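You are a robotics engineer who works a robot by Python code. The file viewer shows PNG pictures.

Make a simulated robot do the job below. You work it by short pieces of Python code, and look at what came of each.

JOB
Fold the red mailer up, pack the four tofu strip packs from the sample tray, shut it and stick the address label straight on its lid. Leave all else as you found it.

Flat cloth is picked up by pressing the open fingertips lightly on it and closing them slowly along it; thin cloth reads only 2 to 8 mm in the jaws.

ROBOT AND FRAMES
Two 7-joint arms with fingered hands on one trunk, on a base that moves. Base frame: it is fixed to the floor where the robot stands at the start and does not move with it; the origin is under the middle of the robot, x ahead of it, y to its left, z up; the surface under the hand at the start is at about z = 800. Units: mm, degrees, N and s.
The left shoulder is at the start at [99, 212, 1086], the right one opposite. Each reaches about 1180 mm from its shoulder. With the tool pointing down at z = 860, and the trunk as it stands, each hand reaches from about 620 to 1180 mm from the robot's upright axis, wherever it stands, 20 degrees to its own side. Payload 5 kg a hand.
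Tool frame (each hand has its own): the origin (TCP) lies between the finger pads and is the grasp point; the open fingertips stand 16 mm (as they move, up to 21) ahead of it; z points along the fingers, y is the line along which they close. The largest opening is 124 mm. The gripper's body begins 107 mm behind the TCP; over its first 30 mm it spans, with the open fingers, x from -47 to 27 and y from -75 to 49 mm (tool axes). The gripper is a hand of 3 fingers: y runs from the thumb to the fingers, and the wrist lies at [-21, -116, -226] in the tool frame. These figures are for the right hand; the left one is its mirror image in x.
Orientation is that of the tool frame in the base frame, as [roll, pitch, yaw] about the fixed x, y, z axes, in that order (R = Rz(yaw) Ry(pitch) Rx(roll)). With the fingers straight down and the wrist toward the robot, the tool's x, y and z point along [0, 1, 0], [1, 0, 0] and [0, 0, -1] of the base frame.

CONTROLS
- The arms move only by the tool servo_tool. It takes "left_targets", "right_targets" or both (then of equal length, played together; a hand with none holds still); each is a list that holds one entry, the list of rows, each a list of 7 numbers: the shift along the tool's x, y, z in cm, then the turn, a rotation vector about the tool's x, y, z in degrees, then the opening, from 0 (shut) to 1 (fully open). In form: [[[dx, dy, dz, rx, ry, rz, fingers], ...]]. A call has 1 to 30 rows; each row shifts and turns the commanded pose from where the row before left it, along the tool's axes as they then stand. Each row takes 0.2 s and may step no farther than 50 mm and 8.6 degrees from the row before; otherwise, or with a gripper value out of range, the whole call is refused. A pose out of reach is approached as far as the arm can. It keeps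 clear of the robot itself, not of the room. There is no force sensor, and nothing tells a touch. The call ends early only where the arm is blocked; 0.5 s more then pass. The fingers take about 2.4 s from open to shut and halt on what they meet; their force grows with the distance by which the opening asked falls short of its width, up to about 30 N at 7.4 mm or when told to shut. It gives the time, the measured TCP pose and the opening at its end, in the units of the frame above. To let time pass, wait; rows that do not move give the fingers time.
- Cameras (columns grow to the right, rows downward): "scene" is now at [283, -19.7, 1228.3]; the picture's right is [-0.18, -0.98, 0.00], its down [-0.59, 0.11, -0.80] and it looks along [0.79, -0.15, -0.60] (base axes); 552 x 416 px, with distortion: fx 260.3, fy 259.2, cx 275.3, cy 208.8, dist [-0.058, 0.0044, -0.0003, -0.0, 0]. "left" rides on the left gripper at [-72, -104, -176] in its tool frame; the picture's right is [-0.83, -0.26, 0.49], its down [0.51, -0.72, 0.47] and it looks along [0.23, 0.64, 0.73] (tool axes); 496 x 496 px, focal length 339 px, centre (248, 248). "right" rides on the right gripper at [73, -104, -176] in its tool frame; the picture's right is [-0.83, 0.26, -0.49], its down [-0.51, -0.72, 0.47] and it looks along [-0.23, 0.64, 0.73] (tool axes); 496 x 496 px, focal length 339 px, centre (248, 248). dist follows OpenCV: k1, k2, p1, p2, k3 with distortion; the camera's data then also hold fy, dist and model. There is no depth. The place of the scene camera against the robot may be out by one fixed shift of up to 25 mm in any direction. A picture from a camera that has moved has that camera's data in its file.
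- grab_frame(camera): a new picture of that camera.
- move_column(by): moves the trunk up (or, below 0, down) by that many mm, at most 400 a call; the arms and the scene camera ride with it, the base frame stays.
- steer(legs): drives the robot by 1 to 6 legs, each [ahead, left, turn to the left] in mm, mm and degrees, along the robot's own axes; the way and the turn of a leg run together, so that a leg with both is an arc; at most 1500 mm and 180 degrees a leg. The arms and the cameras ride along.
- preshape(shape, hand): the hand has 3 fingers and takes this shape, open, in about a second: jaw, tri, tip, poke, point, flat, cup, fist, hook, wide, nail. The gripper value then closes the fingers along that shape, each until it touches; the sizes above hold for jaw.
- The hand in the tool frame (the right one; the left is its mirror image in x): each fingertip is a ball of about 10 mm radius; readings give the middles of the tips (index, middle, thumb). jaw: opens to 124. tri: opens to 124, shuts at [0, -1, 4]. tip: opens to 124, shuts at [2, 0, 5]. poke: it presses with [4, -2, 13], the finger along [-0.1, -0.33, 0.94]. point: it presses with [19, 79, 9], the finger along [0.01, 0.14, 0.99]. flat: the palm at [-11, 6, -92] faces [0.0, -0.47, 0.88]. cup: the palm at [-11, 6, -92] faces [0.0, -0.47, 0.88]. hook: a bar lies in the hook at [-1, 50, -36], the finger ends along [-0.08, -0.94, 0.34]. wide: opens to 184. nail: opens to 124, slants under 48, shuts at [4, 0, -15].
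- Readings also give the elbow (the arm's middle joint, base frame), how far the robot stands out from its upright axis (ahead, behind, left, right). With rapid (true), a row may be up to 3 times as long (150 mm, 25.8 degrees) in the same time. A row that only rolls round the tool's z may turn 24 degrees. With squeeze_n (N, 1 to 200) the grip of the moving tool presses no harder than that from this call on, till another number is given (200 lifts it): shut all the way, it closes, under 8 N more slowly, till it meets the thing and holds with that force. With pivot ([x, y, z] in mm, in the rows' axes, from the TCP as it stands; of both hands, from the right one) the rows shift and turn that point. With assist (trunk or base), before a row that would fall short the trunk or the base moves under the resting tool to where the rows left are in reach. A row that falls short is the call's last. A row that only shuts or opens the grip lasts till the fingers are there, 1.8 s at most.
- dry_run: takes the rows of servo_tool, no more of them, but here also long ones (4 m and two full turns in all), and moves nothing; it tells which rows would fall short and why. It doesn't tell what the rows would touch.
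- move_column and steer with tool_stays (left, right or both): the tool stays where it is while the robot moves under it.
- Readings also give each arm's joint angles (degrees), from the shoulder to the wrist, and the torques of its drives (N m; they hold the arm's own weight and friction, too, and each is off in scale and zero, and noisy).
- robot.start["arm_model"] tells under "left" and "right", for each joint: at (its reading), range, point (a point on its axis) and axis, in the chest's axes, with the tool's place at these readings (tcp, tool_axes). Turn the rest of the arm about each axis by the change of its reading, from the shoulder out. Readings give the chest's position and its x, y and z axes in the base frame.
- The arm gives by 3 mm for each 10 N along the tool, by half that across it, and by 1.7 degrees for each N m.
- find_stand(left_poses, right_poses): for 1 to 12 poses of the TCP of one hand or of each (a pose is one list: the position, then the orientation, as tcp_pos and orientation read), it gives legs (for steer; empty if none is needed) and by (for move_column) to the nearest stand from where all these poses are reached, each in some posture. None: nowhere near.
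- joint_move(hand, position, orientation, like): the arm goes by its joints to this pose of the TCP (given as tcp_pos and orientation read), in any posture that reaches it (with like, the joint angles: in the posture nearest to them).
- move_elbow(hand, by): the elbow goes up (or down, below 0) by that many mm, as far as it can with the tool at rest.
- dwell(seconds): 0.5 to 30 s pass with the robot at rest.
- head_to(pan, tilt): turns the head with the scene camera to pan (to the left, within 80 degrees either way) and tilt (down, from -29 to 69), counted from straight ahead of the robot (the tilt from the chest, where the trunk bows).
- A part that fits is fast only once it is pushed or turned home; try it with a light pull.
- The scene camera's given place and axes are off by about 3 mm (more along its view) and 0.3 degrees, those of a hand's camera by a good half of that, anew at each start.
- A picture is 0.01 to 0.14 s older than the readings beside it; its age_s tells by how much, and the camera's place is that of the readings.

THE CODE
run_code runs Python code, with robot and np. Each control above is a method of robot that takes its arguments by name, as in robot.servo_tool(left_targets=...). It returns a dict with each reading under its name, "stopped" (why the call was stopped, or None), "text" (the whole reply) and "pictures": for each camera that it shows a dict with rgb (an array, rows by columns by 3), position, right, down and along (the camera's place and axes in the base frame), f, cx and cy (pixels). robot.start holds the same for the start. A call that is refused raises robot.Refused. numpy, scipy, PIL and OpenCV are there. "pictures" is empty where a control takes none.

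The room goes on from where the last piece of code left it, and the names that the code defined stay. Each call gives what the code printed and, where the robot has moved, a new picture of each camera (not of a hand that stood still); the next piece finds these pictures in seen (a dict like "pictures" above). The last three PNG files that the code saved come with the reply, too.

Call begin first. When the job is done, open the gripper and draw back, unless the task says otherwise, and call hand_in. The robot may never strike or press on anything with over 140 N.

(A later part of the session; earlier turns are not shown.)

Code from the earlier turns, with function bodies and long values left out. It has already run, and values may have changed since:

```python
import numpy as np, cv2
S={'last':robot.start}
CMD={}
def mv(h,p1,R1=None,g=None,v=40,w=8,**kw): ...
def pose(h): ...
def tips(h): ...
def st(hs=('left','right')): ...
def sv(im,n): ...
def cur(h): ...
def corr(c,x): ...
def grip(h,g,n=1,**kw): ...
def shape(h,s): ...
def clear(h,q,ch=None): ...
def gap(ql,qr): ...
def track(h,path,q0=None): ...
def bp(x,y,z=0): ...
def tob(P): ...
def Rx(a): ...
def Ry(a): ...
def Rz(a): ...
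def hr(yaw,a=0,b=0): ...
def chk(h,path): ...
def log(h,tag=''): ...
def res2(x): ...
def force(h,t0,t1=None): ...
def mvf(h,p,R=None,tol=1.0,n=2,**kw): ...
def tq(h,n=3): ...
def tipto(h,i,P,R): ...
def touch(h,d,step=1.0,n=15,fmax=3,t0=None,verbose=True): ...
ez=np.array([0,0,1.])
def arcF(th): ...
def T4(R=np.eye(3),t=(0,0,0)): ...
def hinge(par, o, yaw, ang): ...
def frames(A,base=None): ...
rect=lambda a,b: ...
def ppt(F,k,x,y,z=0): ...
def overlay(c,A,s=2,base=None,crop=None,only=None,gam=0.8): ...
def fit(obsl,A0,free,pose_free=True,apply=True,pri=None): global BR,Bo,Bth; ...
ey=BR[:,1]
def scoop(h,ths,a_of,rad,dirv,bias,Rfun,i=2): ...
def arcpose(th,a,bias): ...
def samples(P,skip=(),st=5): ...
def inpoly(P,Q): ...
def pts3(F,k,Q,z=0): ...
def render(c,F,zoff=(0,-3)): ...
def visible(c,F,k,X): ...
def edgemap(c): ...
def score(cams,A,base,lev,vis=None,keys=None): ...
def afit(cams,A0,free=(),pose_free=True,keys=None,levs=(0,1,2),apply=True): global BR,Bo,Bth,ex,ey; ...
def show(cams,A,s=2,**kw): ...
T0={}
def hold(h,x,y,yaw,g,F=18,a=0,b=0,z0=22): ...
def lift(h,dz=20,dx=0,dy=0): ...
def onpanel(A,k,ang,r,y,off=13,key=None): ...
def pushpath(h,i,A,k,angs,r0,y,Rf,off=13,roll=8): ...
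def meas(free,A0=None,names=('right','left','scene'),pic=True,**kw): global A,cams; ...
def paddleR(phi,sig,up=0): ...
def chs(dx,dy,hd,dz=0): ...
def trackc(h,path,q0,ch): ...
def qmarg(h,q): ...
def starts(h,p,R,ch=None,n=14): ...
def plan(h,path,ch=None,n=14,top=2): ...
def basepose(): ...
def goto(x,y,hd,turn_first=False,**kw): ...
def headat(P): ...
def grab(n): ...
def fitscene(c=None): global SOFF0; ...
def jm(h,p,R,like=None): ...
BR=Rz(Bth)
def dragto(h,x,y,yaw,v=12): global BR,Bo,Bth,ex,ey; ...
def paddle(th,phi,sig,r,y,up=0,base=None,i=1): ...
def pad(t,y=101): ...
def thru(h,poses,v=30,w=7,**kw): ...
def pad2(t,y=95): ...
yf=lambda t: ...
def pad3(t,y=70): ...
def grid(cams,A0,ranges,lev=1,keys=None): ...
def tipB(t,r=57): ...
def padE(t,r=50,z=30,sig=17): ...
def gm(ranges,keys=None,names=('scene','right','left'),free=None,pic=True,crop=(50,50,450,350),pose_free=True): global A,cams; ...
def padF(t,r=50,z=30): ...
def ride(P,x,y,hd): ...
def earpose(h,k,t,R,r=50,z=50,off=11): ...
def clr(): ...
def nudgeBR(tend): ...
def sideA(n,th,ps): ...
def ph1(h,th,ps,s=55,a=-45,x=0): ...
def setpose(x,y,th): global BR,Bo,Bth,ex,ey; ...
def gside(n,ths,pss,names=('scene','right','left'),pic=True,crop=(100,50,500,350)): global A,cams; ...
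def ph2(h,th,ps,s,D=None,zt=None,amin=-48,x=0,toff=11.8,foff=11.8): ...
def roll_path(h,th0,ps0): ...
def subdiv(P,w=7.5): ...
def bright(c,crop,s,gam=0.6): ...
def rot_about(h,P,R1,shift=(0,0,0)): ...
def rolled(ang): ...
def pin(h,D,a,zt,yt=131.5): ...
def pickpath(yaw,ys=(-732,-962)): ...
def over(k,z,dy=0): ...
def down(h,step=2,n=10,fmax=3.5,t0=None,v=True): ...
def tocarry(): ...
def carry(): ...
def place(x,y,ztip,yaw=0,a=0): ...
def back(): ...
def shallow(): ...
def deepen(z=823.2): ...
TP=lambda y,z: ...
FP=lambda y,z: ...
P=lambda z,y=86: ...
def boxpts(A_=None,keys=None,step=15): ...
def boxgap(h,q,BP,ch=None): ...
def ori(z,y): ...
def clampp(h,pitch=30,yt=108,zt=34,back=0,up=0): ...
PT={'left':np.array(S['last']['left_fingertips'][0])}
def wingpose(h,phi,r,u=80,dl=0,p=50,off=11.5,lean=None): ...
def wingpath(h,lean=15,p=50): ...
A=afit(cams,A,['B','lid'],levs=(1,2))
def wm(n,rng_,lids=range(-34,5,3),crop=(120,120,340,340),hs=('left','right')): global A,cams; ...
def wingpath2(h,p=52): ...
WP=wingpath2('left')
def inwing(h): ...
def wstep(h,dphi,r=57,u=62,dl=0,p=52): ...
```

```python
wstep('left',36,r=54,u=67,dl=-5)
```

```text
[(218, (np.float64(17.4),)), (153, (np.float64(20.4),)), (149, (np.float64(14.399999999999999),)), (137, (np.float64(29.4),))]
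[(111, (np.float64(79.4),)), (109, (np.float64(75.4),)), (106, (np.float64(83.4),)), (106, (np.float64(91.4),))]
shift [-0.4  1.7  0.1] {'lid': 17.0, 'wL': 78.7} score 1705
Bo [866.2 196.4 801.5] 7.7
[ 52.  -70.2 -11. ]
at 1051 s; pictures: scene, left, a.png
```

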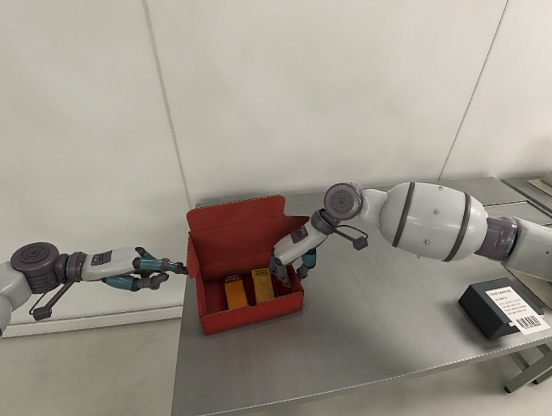

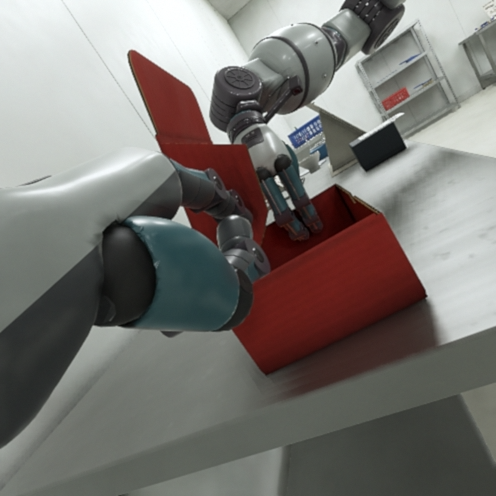

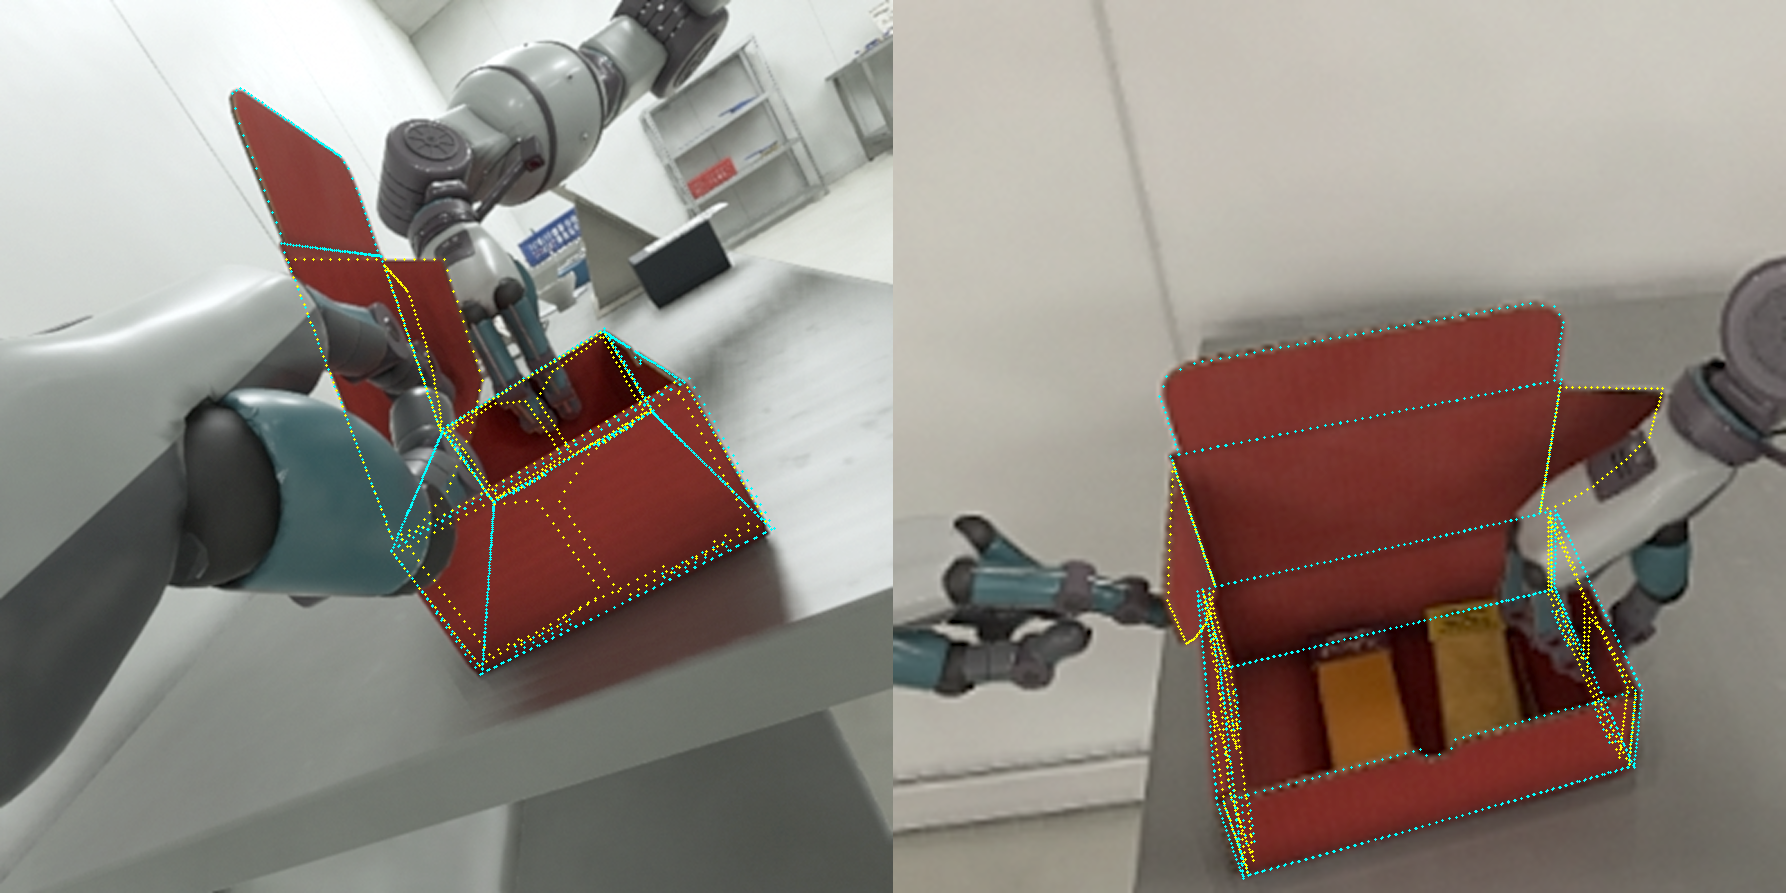

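```python
wstep('left',33,r=52,u=70,dl=-13)
```

```text
[(205, (np.float64(5.0),)), (158, (np.float64(8.0),)), (137, (np.float64(11.0),)), (122, (np.float64(2.0),))]
[(109, (np.float64(111.7),)), (104, (np.float64(107.7),)), (97, (np.float64(103.7),)), (97, (np.float64(115.7),))]
shift [ 0.  -0.6 -0.1] {'lid': 5.0, 'wL': 111.1} score 1840
Bo [866.2 195.8 801.5] 7.6
[ 51.9 -71.8 -12.3]
at 1052 s; pictures: scene, left, a.png
```

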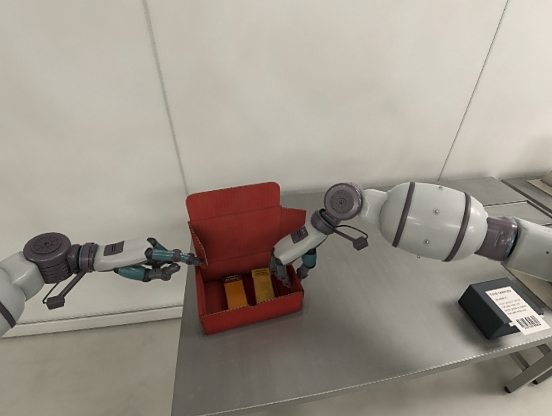

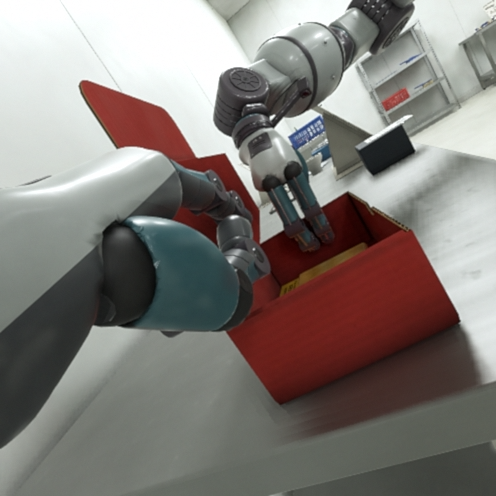

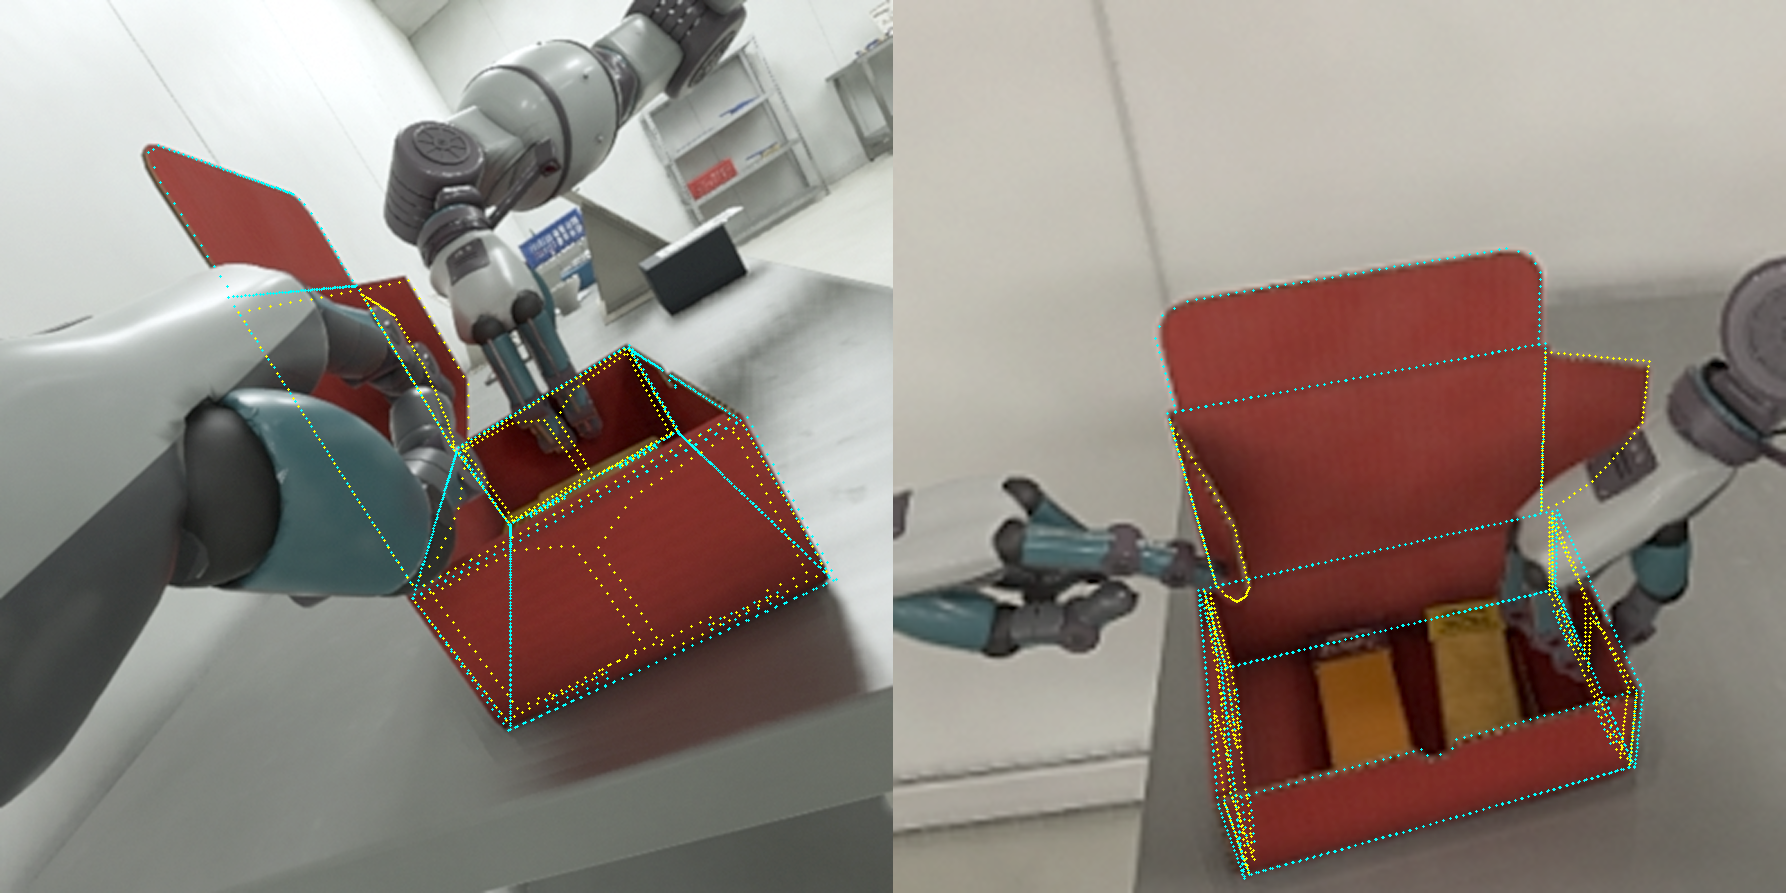

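```python
wstep('left',17,r=51,u=71,dl=-4)
def wrel(h):
    n='wL' if h=='left' else 'wR'; ph0=A[n]
    thru(h,[wingpose(h,ph,51,u=71,dl=2,lean=0,p=52) for ph in np.linspace(ph0,68,7)[1:]],v=12)
    wm(n,np.arange(70,101,2),lids=np.arange(A['lid']-9,A['lid']+13,3),hs=(h,'left' if h=='right' else 'right'))
wrel('left')
```

```text
[(169, (np.float64(2.0),)), (140, (np.float64(5.0),)), (132, (np.float64(-1.0),)), (121, (np.float64(8.0),))]
[(98, (np.float64(128.1),)), (88, (np.float64(132.1),)), (87, (np.float64(124.1),)), (83, (np.float64(136.1),))]
shift [ 0.  -1.6  0. ] {'lid': 1.0, 'wL': 126.1} score 1777
Bo [866.2 194.2 801.5] 7.6
[ 51.7 -71.7 -14.4]
[(194, (np.float64(1.0),)), (176, (np.float64(4.0),)), (147, (np.float64(7.0),)), (134, (np.float64(-2.0),))]
[(103, (np.int64(84),)), (102, (np.int64(92),)), (102, (np.int64(94),)), (102, (np.int64(82),))]
shift [-0.7  2.4  0. ] {'lid': 1.6, 'wL': 84.0} score 1809
Bo [865.4 196.6 801.5] 7.6
at 1056 s; pictures: scene, left, a.png
```

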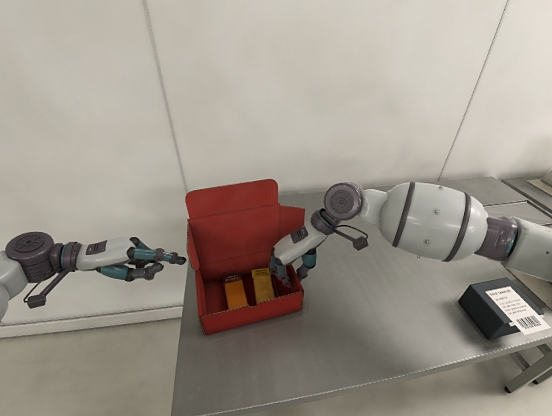

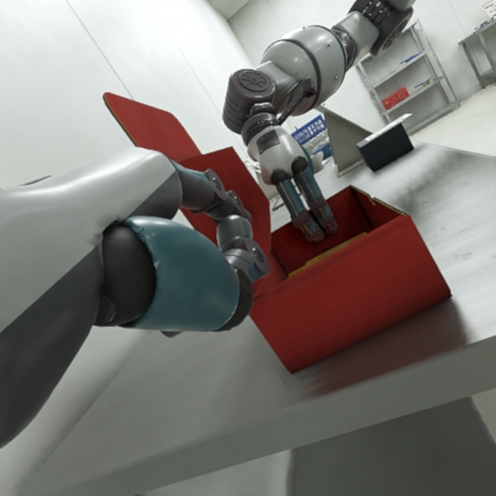

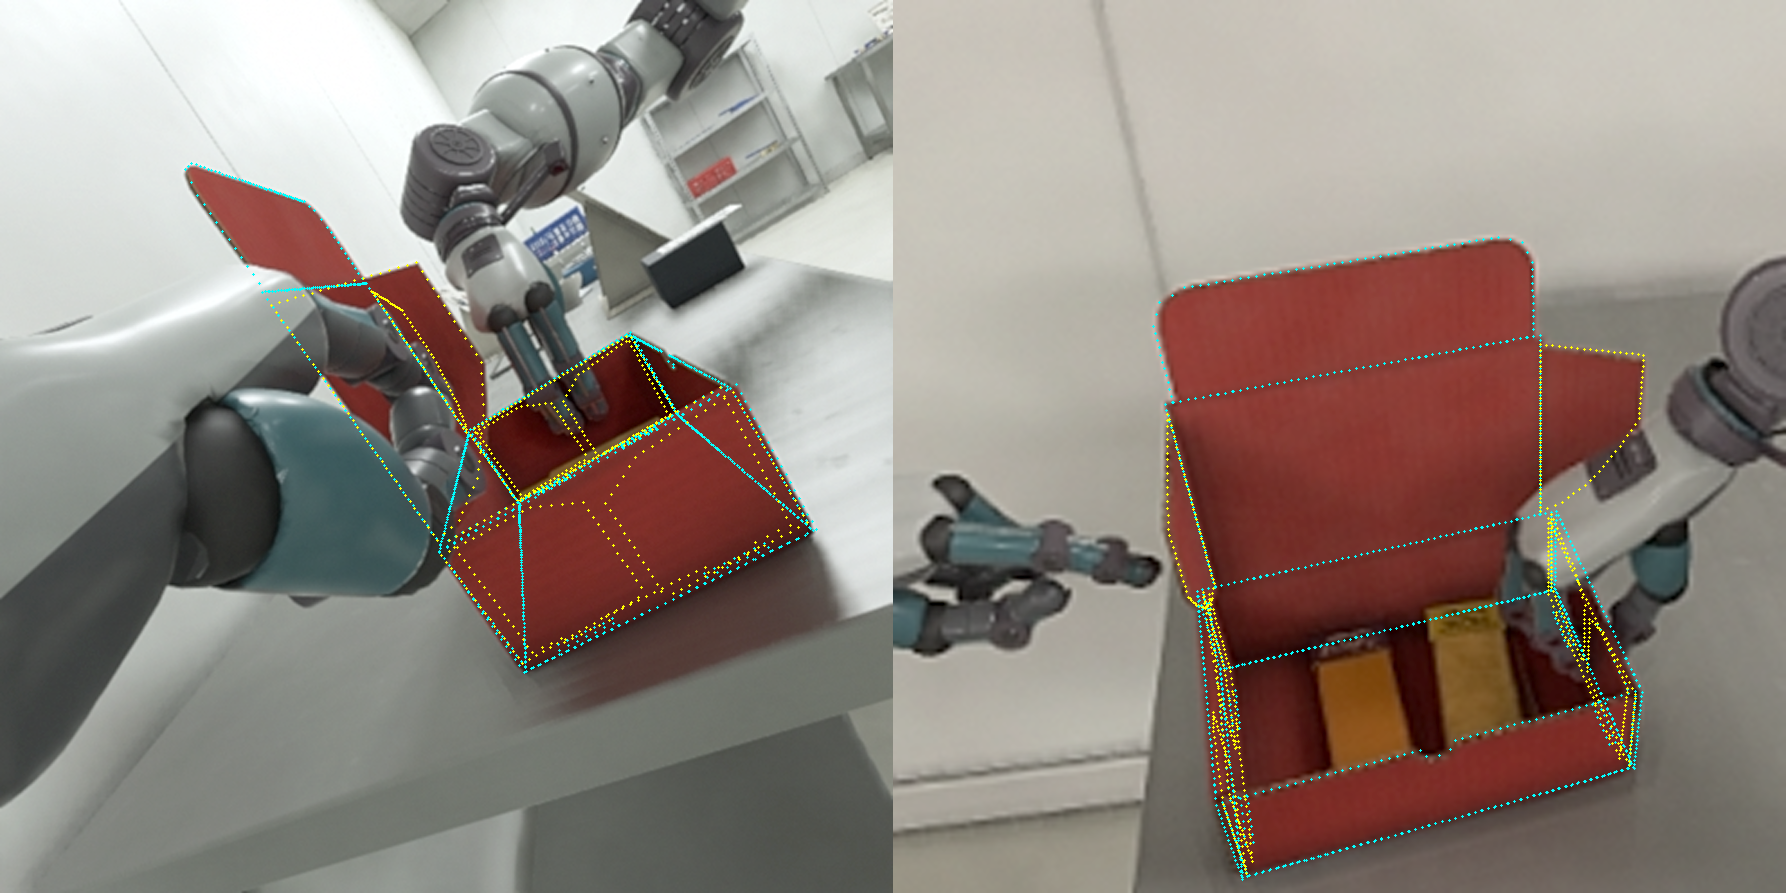

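```python
mv('left',cur('left')[0]+ey*90+ez*20)
CMD.pop('right',None); p,R=pose('right'); mv('right',p+ez*0.5,R); print(force('right',T0['right']).round(1))
p,R=rot_about('right',pose('right')[0],Rz(-5)@cur('right')[1]); mv('right',p,R,w=2)
grip('right',0.17,2); mv('right',cur('right')[0]+ez*90,v=15); mv('right',cur('right')[0]+np.array([-30,-120,40.]))
shape('left','wide'); print(S['last']['left_fingertips'])
setpose(880,194,1); cams=[grab(n) for n in ('scene','right','left')]; A=afit(cams,A,['lid','wL'],levs=(0,1,2))
sv(np.hstack([overlay(c,A,1.8) for c in cams[1:]]),'a.png'); sv(overlay(cams[0],A,4,crop=(120,120,340,340)),'b.png')
```

```text
[-1.4 -1.  22. ]
[[-8.0, 99.6, -18.5], [15.6, 93.3, -13.4], [-4.6, -96.7, -13.0]]
shift [-14.7   1.7   6.3] {'lid': 1.6, 'wL': 83.3} score 2082
Bo [865.3 195.7 801.5] 7.3
at 1063 s; pictures: scene, right, left, a.png, b.png
```

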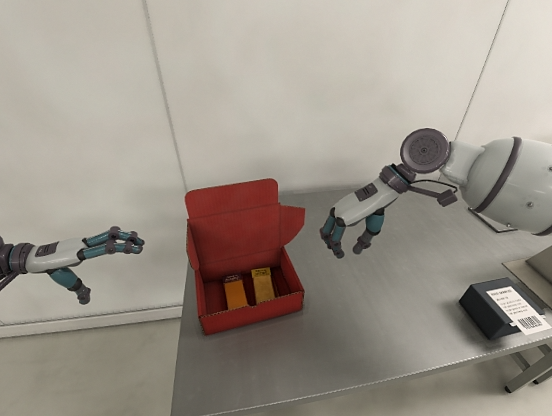

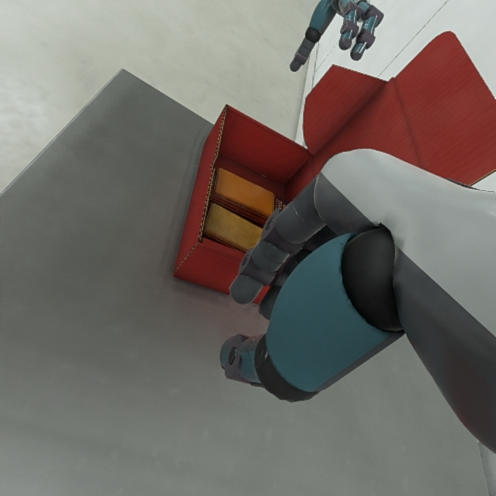

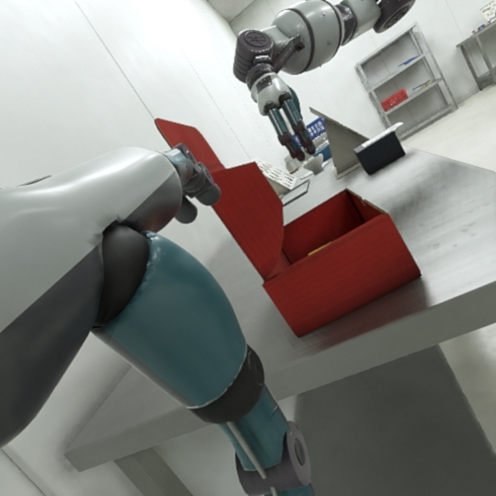

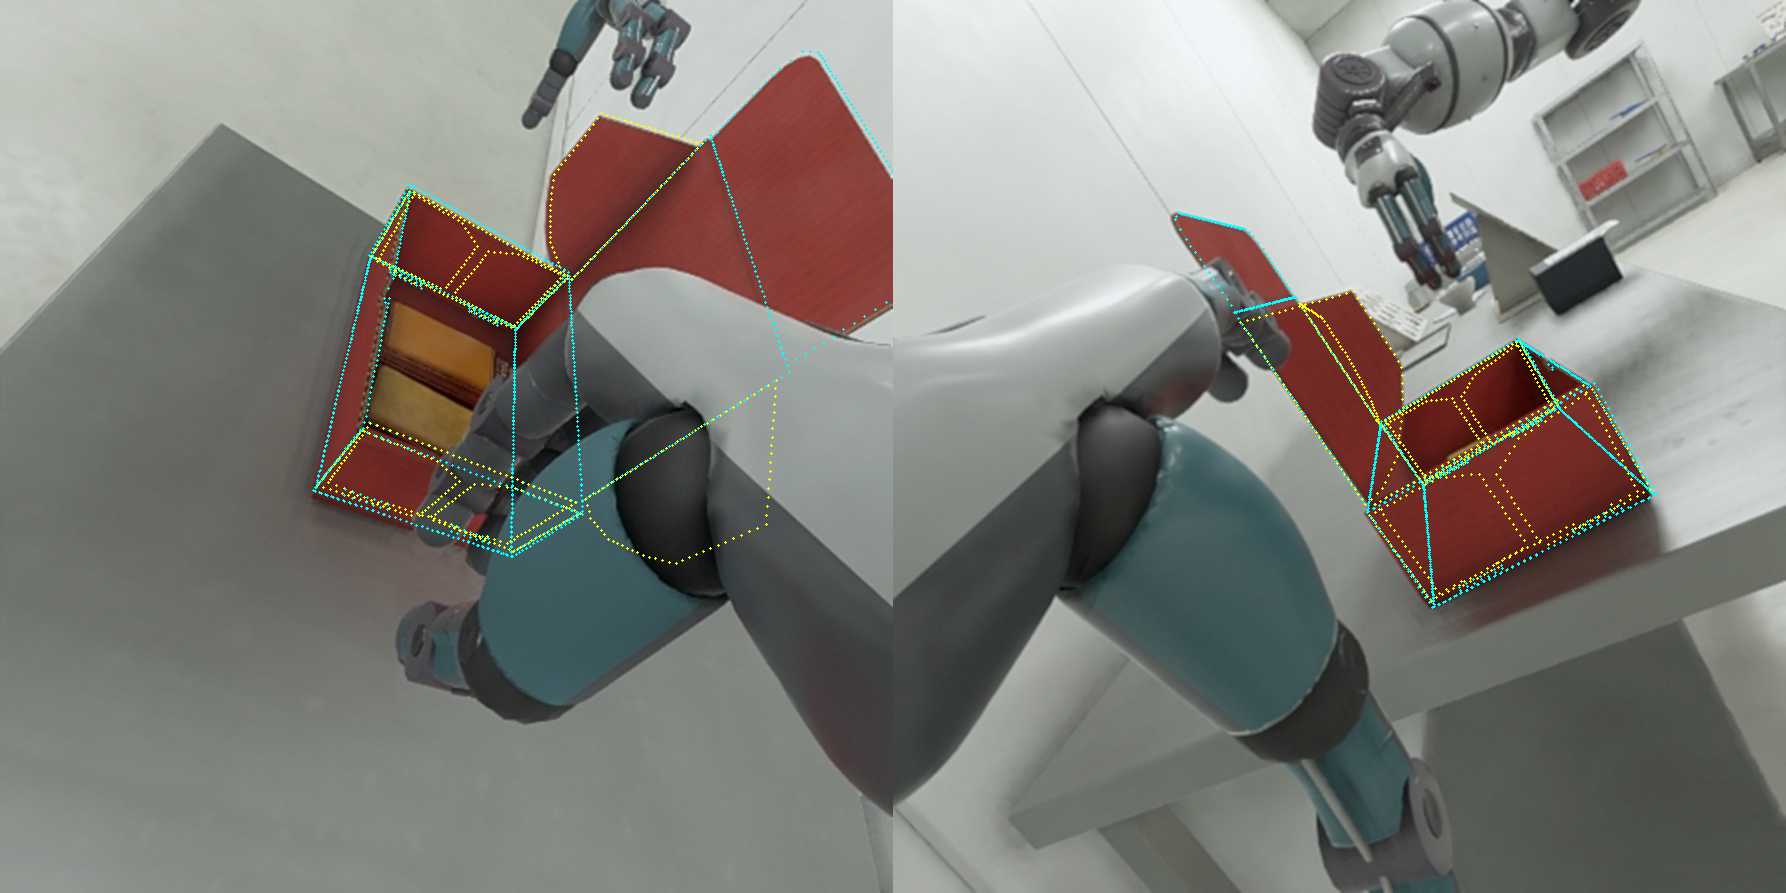

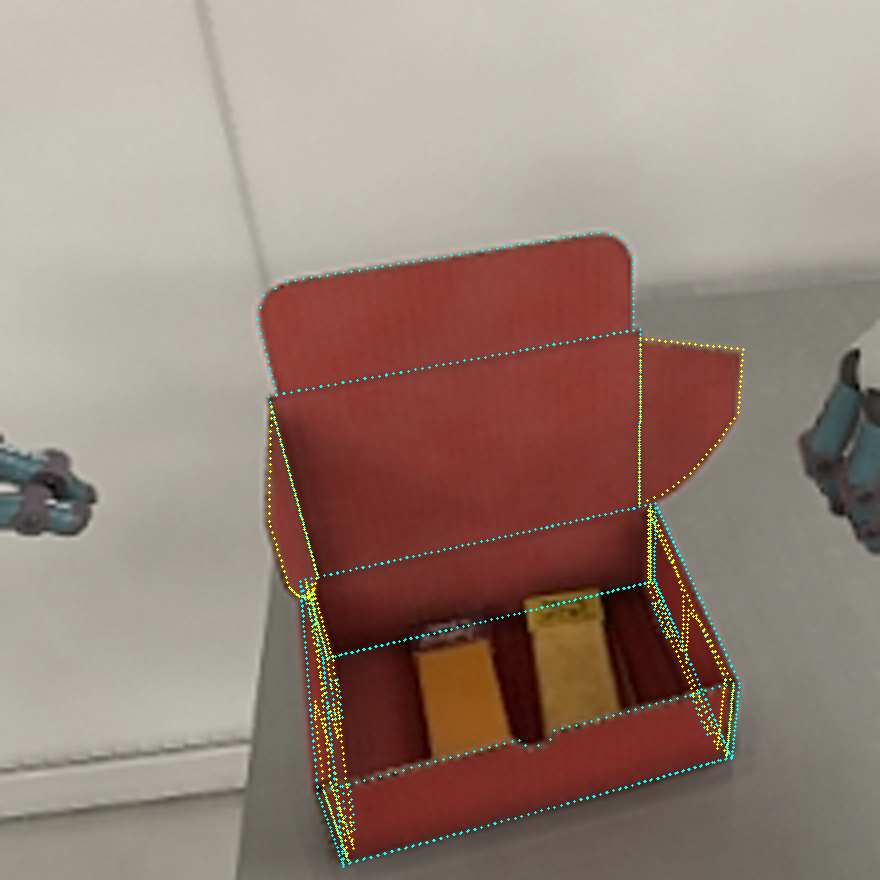

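```python
def clampp(h,pitch=30,yt=110,zt=35,back=0,up=0):
    sg=1 if h=='left' else -1; p_=np.radians(pitch); R=BR@ori((0,-sg*np.cos(p_),-np.sin(p_)),(1,0,0))
    return bp(0,sg*yt,zt)-R@np.array([sg*1.5,0,-9])-R[:,2]*back+ez*up,R
print(tob(cur('left')[0]).round())
path=[(bp(0,290,150),cur('left')[1]),(bp(0,270,140),clampp('left')[1]),clampp('left',back=45)]
qs=chk('left',path+[clampp('left')]); print([round(qmarg('left',q)) for q in qs])
thru('left',path); mvf('left',*clampp('left',back=35)); print(S['last']['left_fingertips'],tob(tips('left')).round(1).tolist()); st(('left',)); clr()
c=grab('left'); sv(overlay(c,A,2),'a.png')
```

```text
[ 52. 290. 119.]
left err 0.2 {'table': 53, 'disp': 658, 'card': 914} gap 363 [105, 63, -121, 119, 137, 24, 7]
[11, 22, 23, 25]
[[-7.8, 100.3, -19.1], [15.6, 101.9, -18.2], [0.0, -103.6, -19.9]] [[100.1, 143.9, 65.6], [101.7, 154.9, 44.9], [-103.8, 149.0, 59.4]]
left [848.4 326.2 850.8] [-179.9   59.7   97.2] w 183.8 wide q [39, 62, -41, 120, 39, -18, 86] el [ 388.  814. 1012.] tips [[946.4, 351.1, 867.1], [946.6, 362.2, 846.4], [743.5, 330.4, 860.9]]
t 1071.7 stopped None
{'left': {'table': 72, 'disp': 688, 'card': 944}, 'right': {'table': 217, 'disp': 214, 'card': 252}}
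at 1072 s; pictures: scene, left, a.png
```

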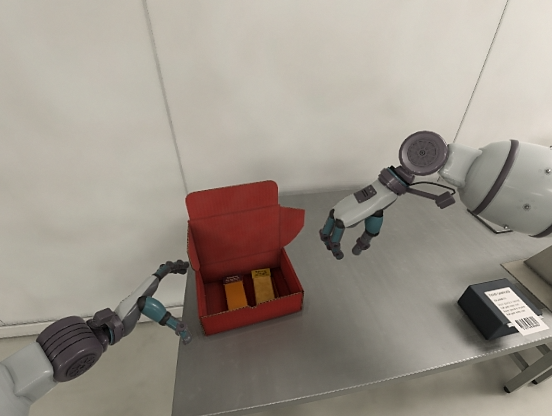

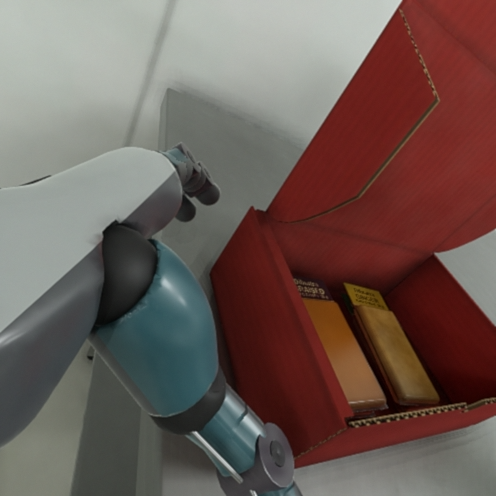

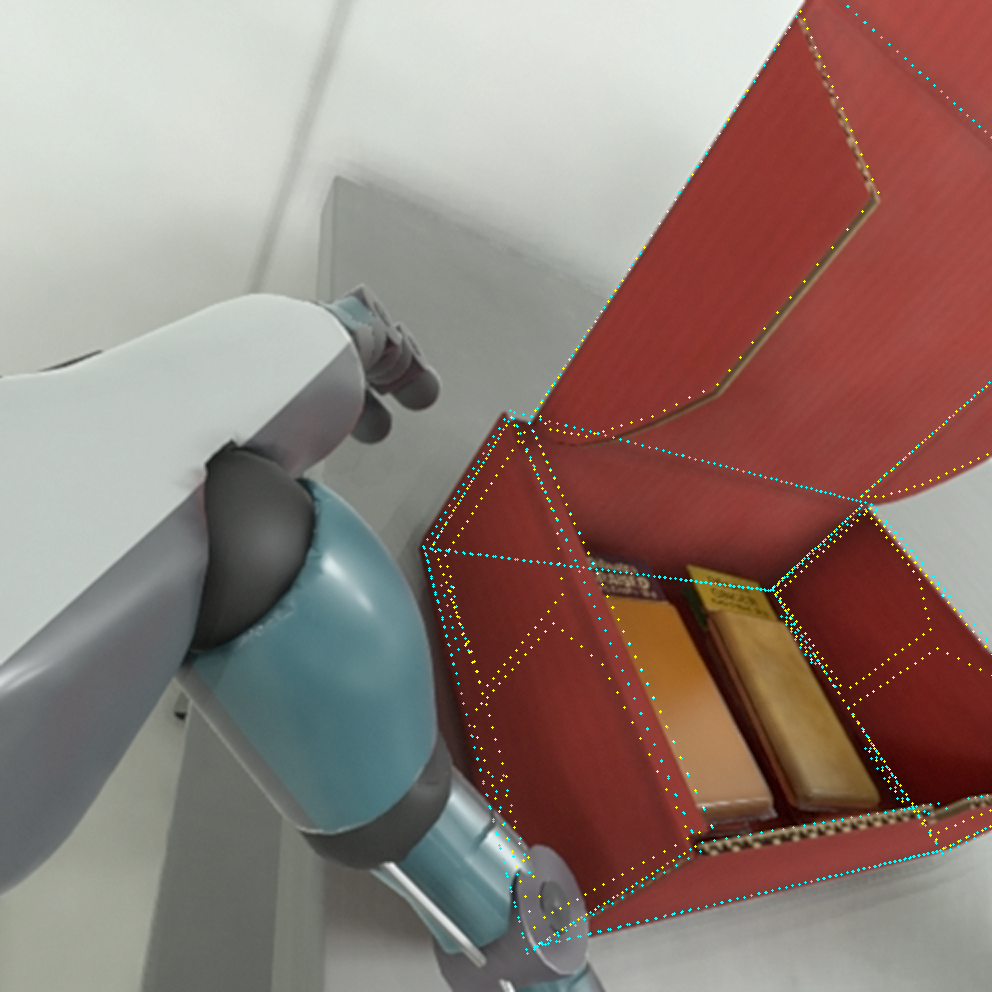

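```python
T0['left']=np.array(S['last']['left_joint torques'])
for b in (20,8,0):
    mv('left',*clampp('left',yt=105,back=b)); print(tob(tips('left')).round(1).tolist(),force('left',T0['left']).round(1))
grip('left',0.6,1,squeeze_n=14); grip('left',0.6,3); print(S['last']['left_gripper_width'],tob(tips('left')).round(1).tolist(),force('left',T0['left']).round(1))
cams=[grab(n) for n in ('scene','right','left')]; A=afit(cams,A,['lid','wL','F','B'],levs=(1,2))
sv(np.hstack([overlay(c,A,1.8) for c in cams[1:]]),'a.png'); sv(overlay(cams[0],A,4,crop=(120,150,340,370)),'b.png')
```

```text
[[100.4, 124.5, 56.2], [102.0, 135.5, 35.5], [-103.5, 129.6, 50.0]] [ 0.6 -2.2 -0.9]
[[99.7, 116.0, 50.8], [101.4, 127.0, 30.1], [-104.2, 121.5, 44.6]] [-1.4  0.8 -0.2]
[[99.9, 108.1, 46.7], [101.6, 119.1, 26.0], [-104.8, 114.0, 40.4]] [-1.5  3.1  0.7]
123.1 [[65.0, 87.7, 34.8], [64.0, 99.5, 14.1], [-65.8, 95.2, 29.6]] [-1.3  3.5  1.5]
shift [ -3.4 -25.6  10.4] {'lid': 1.9, 'wL': 87.4, 'F': 97.3, 'B': 89.9} score 1941
Bo [861.9 170.  801.5] 17.7
at 1076 s; pictures: scene, left, a.png, b.png
```

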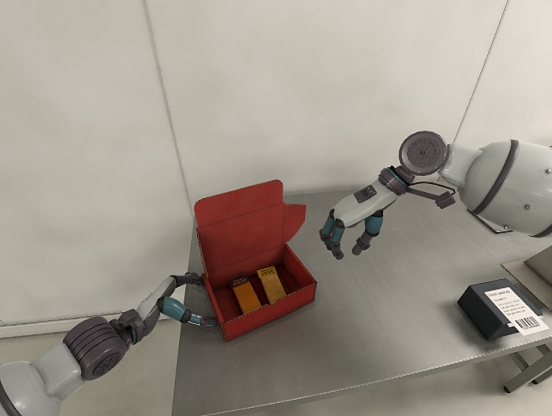

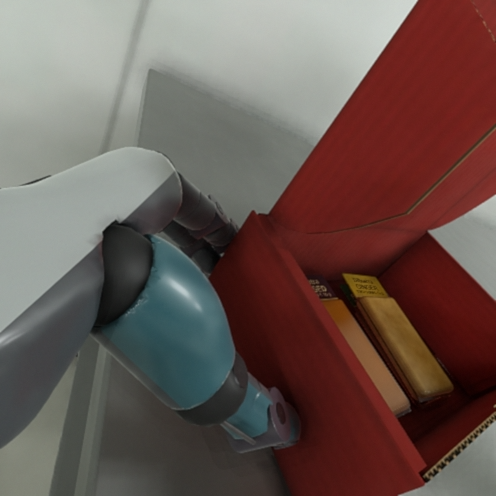

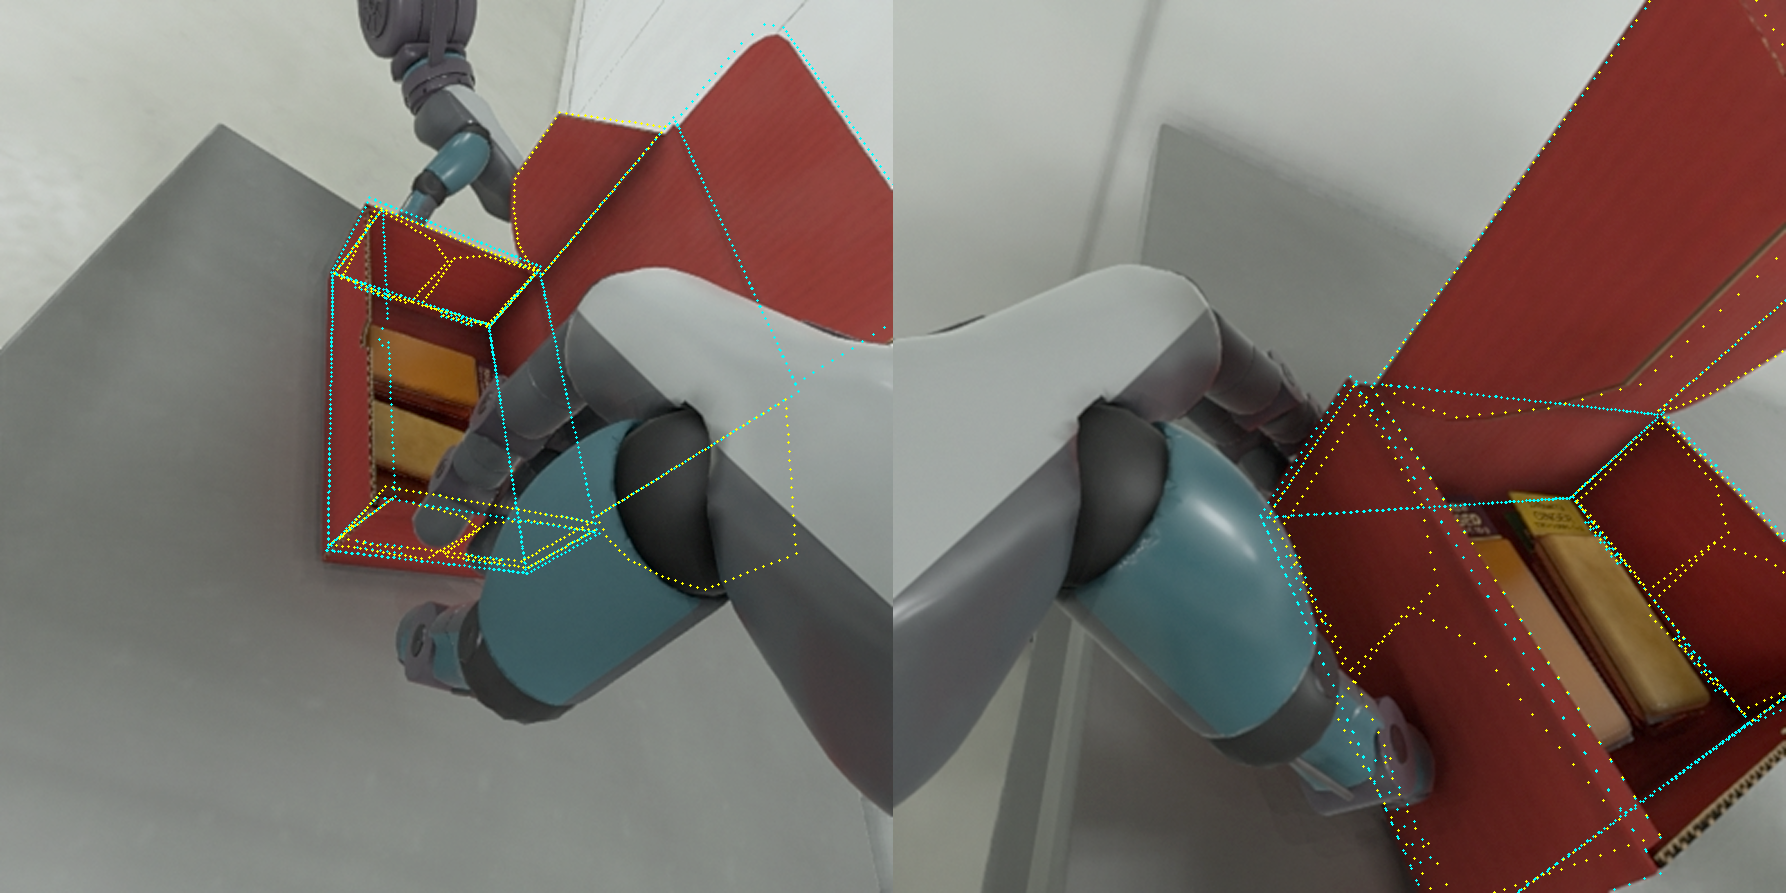

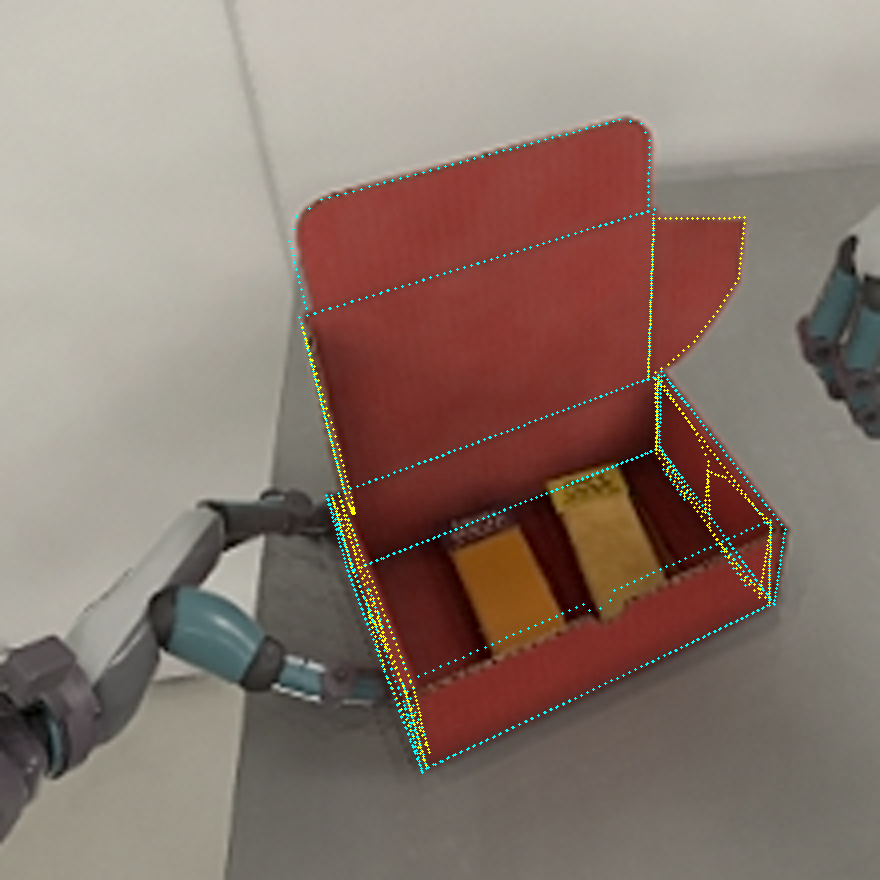

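```python
p,R=cur('left'); mv('left',p-R[:,2]*70+ez*30); shape('left','jaw'); grip('left',0.17,3,squeeze_n=200)
A.update(F=90.6,B=88,wL=84,lid=1.6); setpose(863,167,17)
cams=[grab(n) for n in ('scene','right','left')]; A=afit(cams,A,['lid','wL'],levs=(1,2))
sv(np.hstack([overlay(c,A,1.8) for c in cams[1:]]),'a.png')
path=[(bp(-30,220,170),cur('left')[1]),(bp(-45,190,170),hr(-90)),(bp(-40,117.5,125),hr(-90))]
qs=chk('left',path+[(bp(-40,117.5,48),hr(-90))]); print([round(qmarg('left',q)) for q in qs]); BP=boxpts(keys=['lid','tuck','wL','wR']); print([boxgap('left',q,BP) for q in qs])
```

```text
shift [-5.7 -1.3  2.8] {'lid': 3.6, 'wL': 83.7} score 1972
Bo [857.3 165.7 801.5] 19.8
left err 0.2 {'table': 95, 'disp': 544, 'card': 796} gap 203 [69, 52, -58, 124, 68, -62, -8]
[5, 12, 17, 20]
[(157, 21), (67, 22), (28, 20), (4, 20)]
at 1081 s; pictures: scene, left, a.png
```

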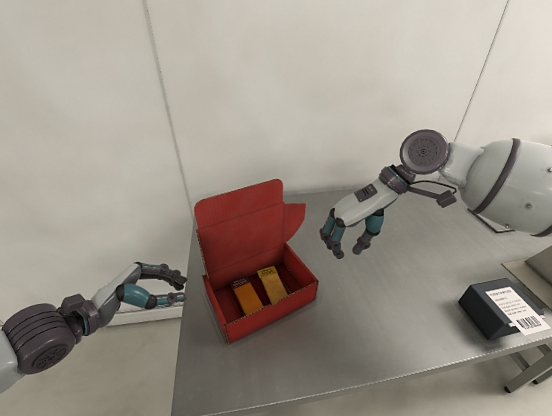

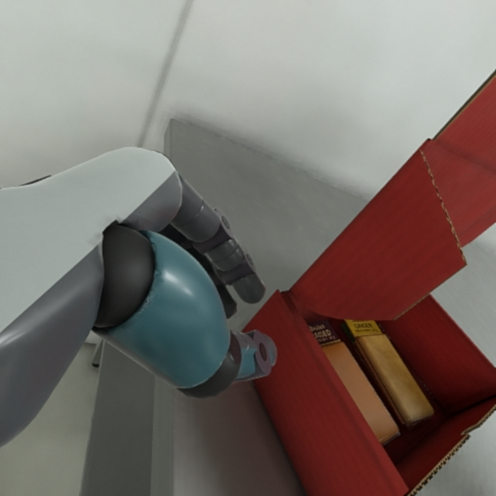

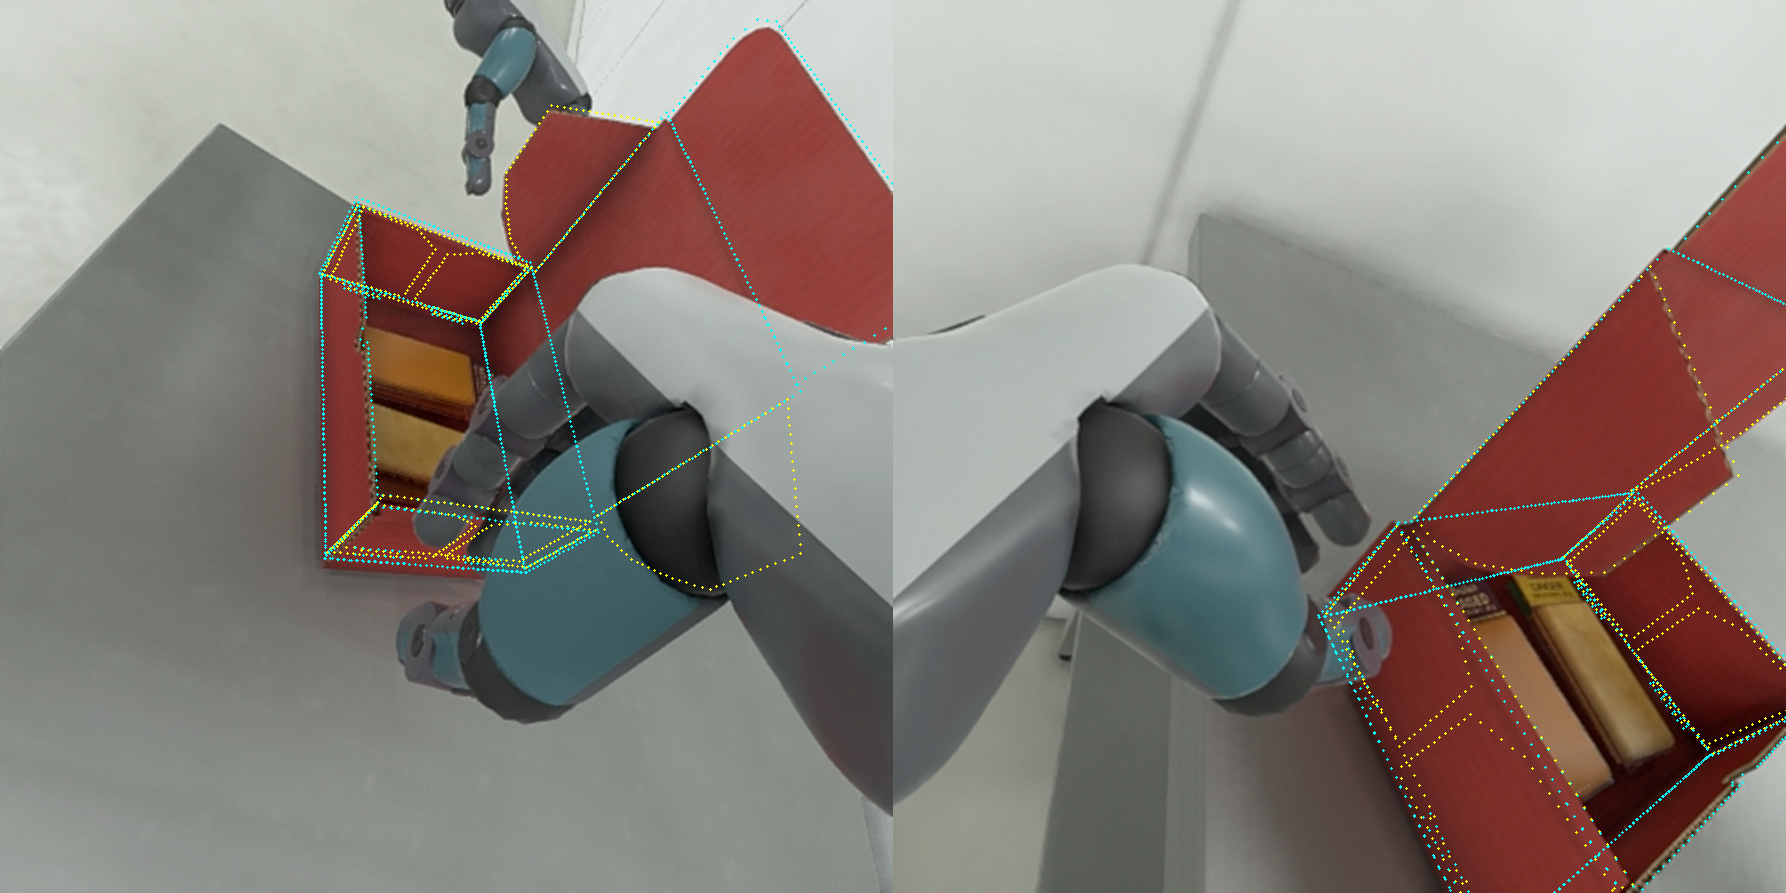

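```python
setpose(858,165,19.3); A['lid']=2.5
RL=hr(-90,0,7)
path=[(bp(-30,220,170),cur('left')[1]),(bp(-55,190,170),RL),(bp(-53,117.5,125),RL)]
qs=chk('left',path+[(bp(-43,117.5,48),RL)]); BP=boxpts(keys=['lid','tuck','wL','wR']); print([boxgap('left',q,BP) for q in qs])
thru('left',path); mvf('left',bp(-49,117.5,100),RL); print(tob(tips('left')).round(1).tolist())
c=grab('left'); sv(overlay(c,A,2),'a.png')
```

```text
left err 0.1 {'table': 94, 'disp': 539, 'card': 788} gap 201 [69, 52, -59, 128, 59, -61, -6]
[(157, 21), (79, 22), (48, 20), (23, 20)]
[[-56.2, 97.3, 94.3], [-33.2, 96.3, 96.8], [-48.0, 137.6, 95.9]]
at 1088 s; pictures: scene, left, a.png
```

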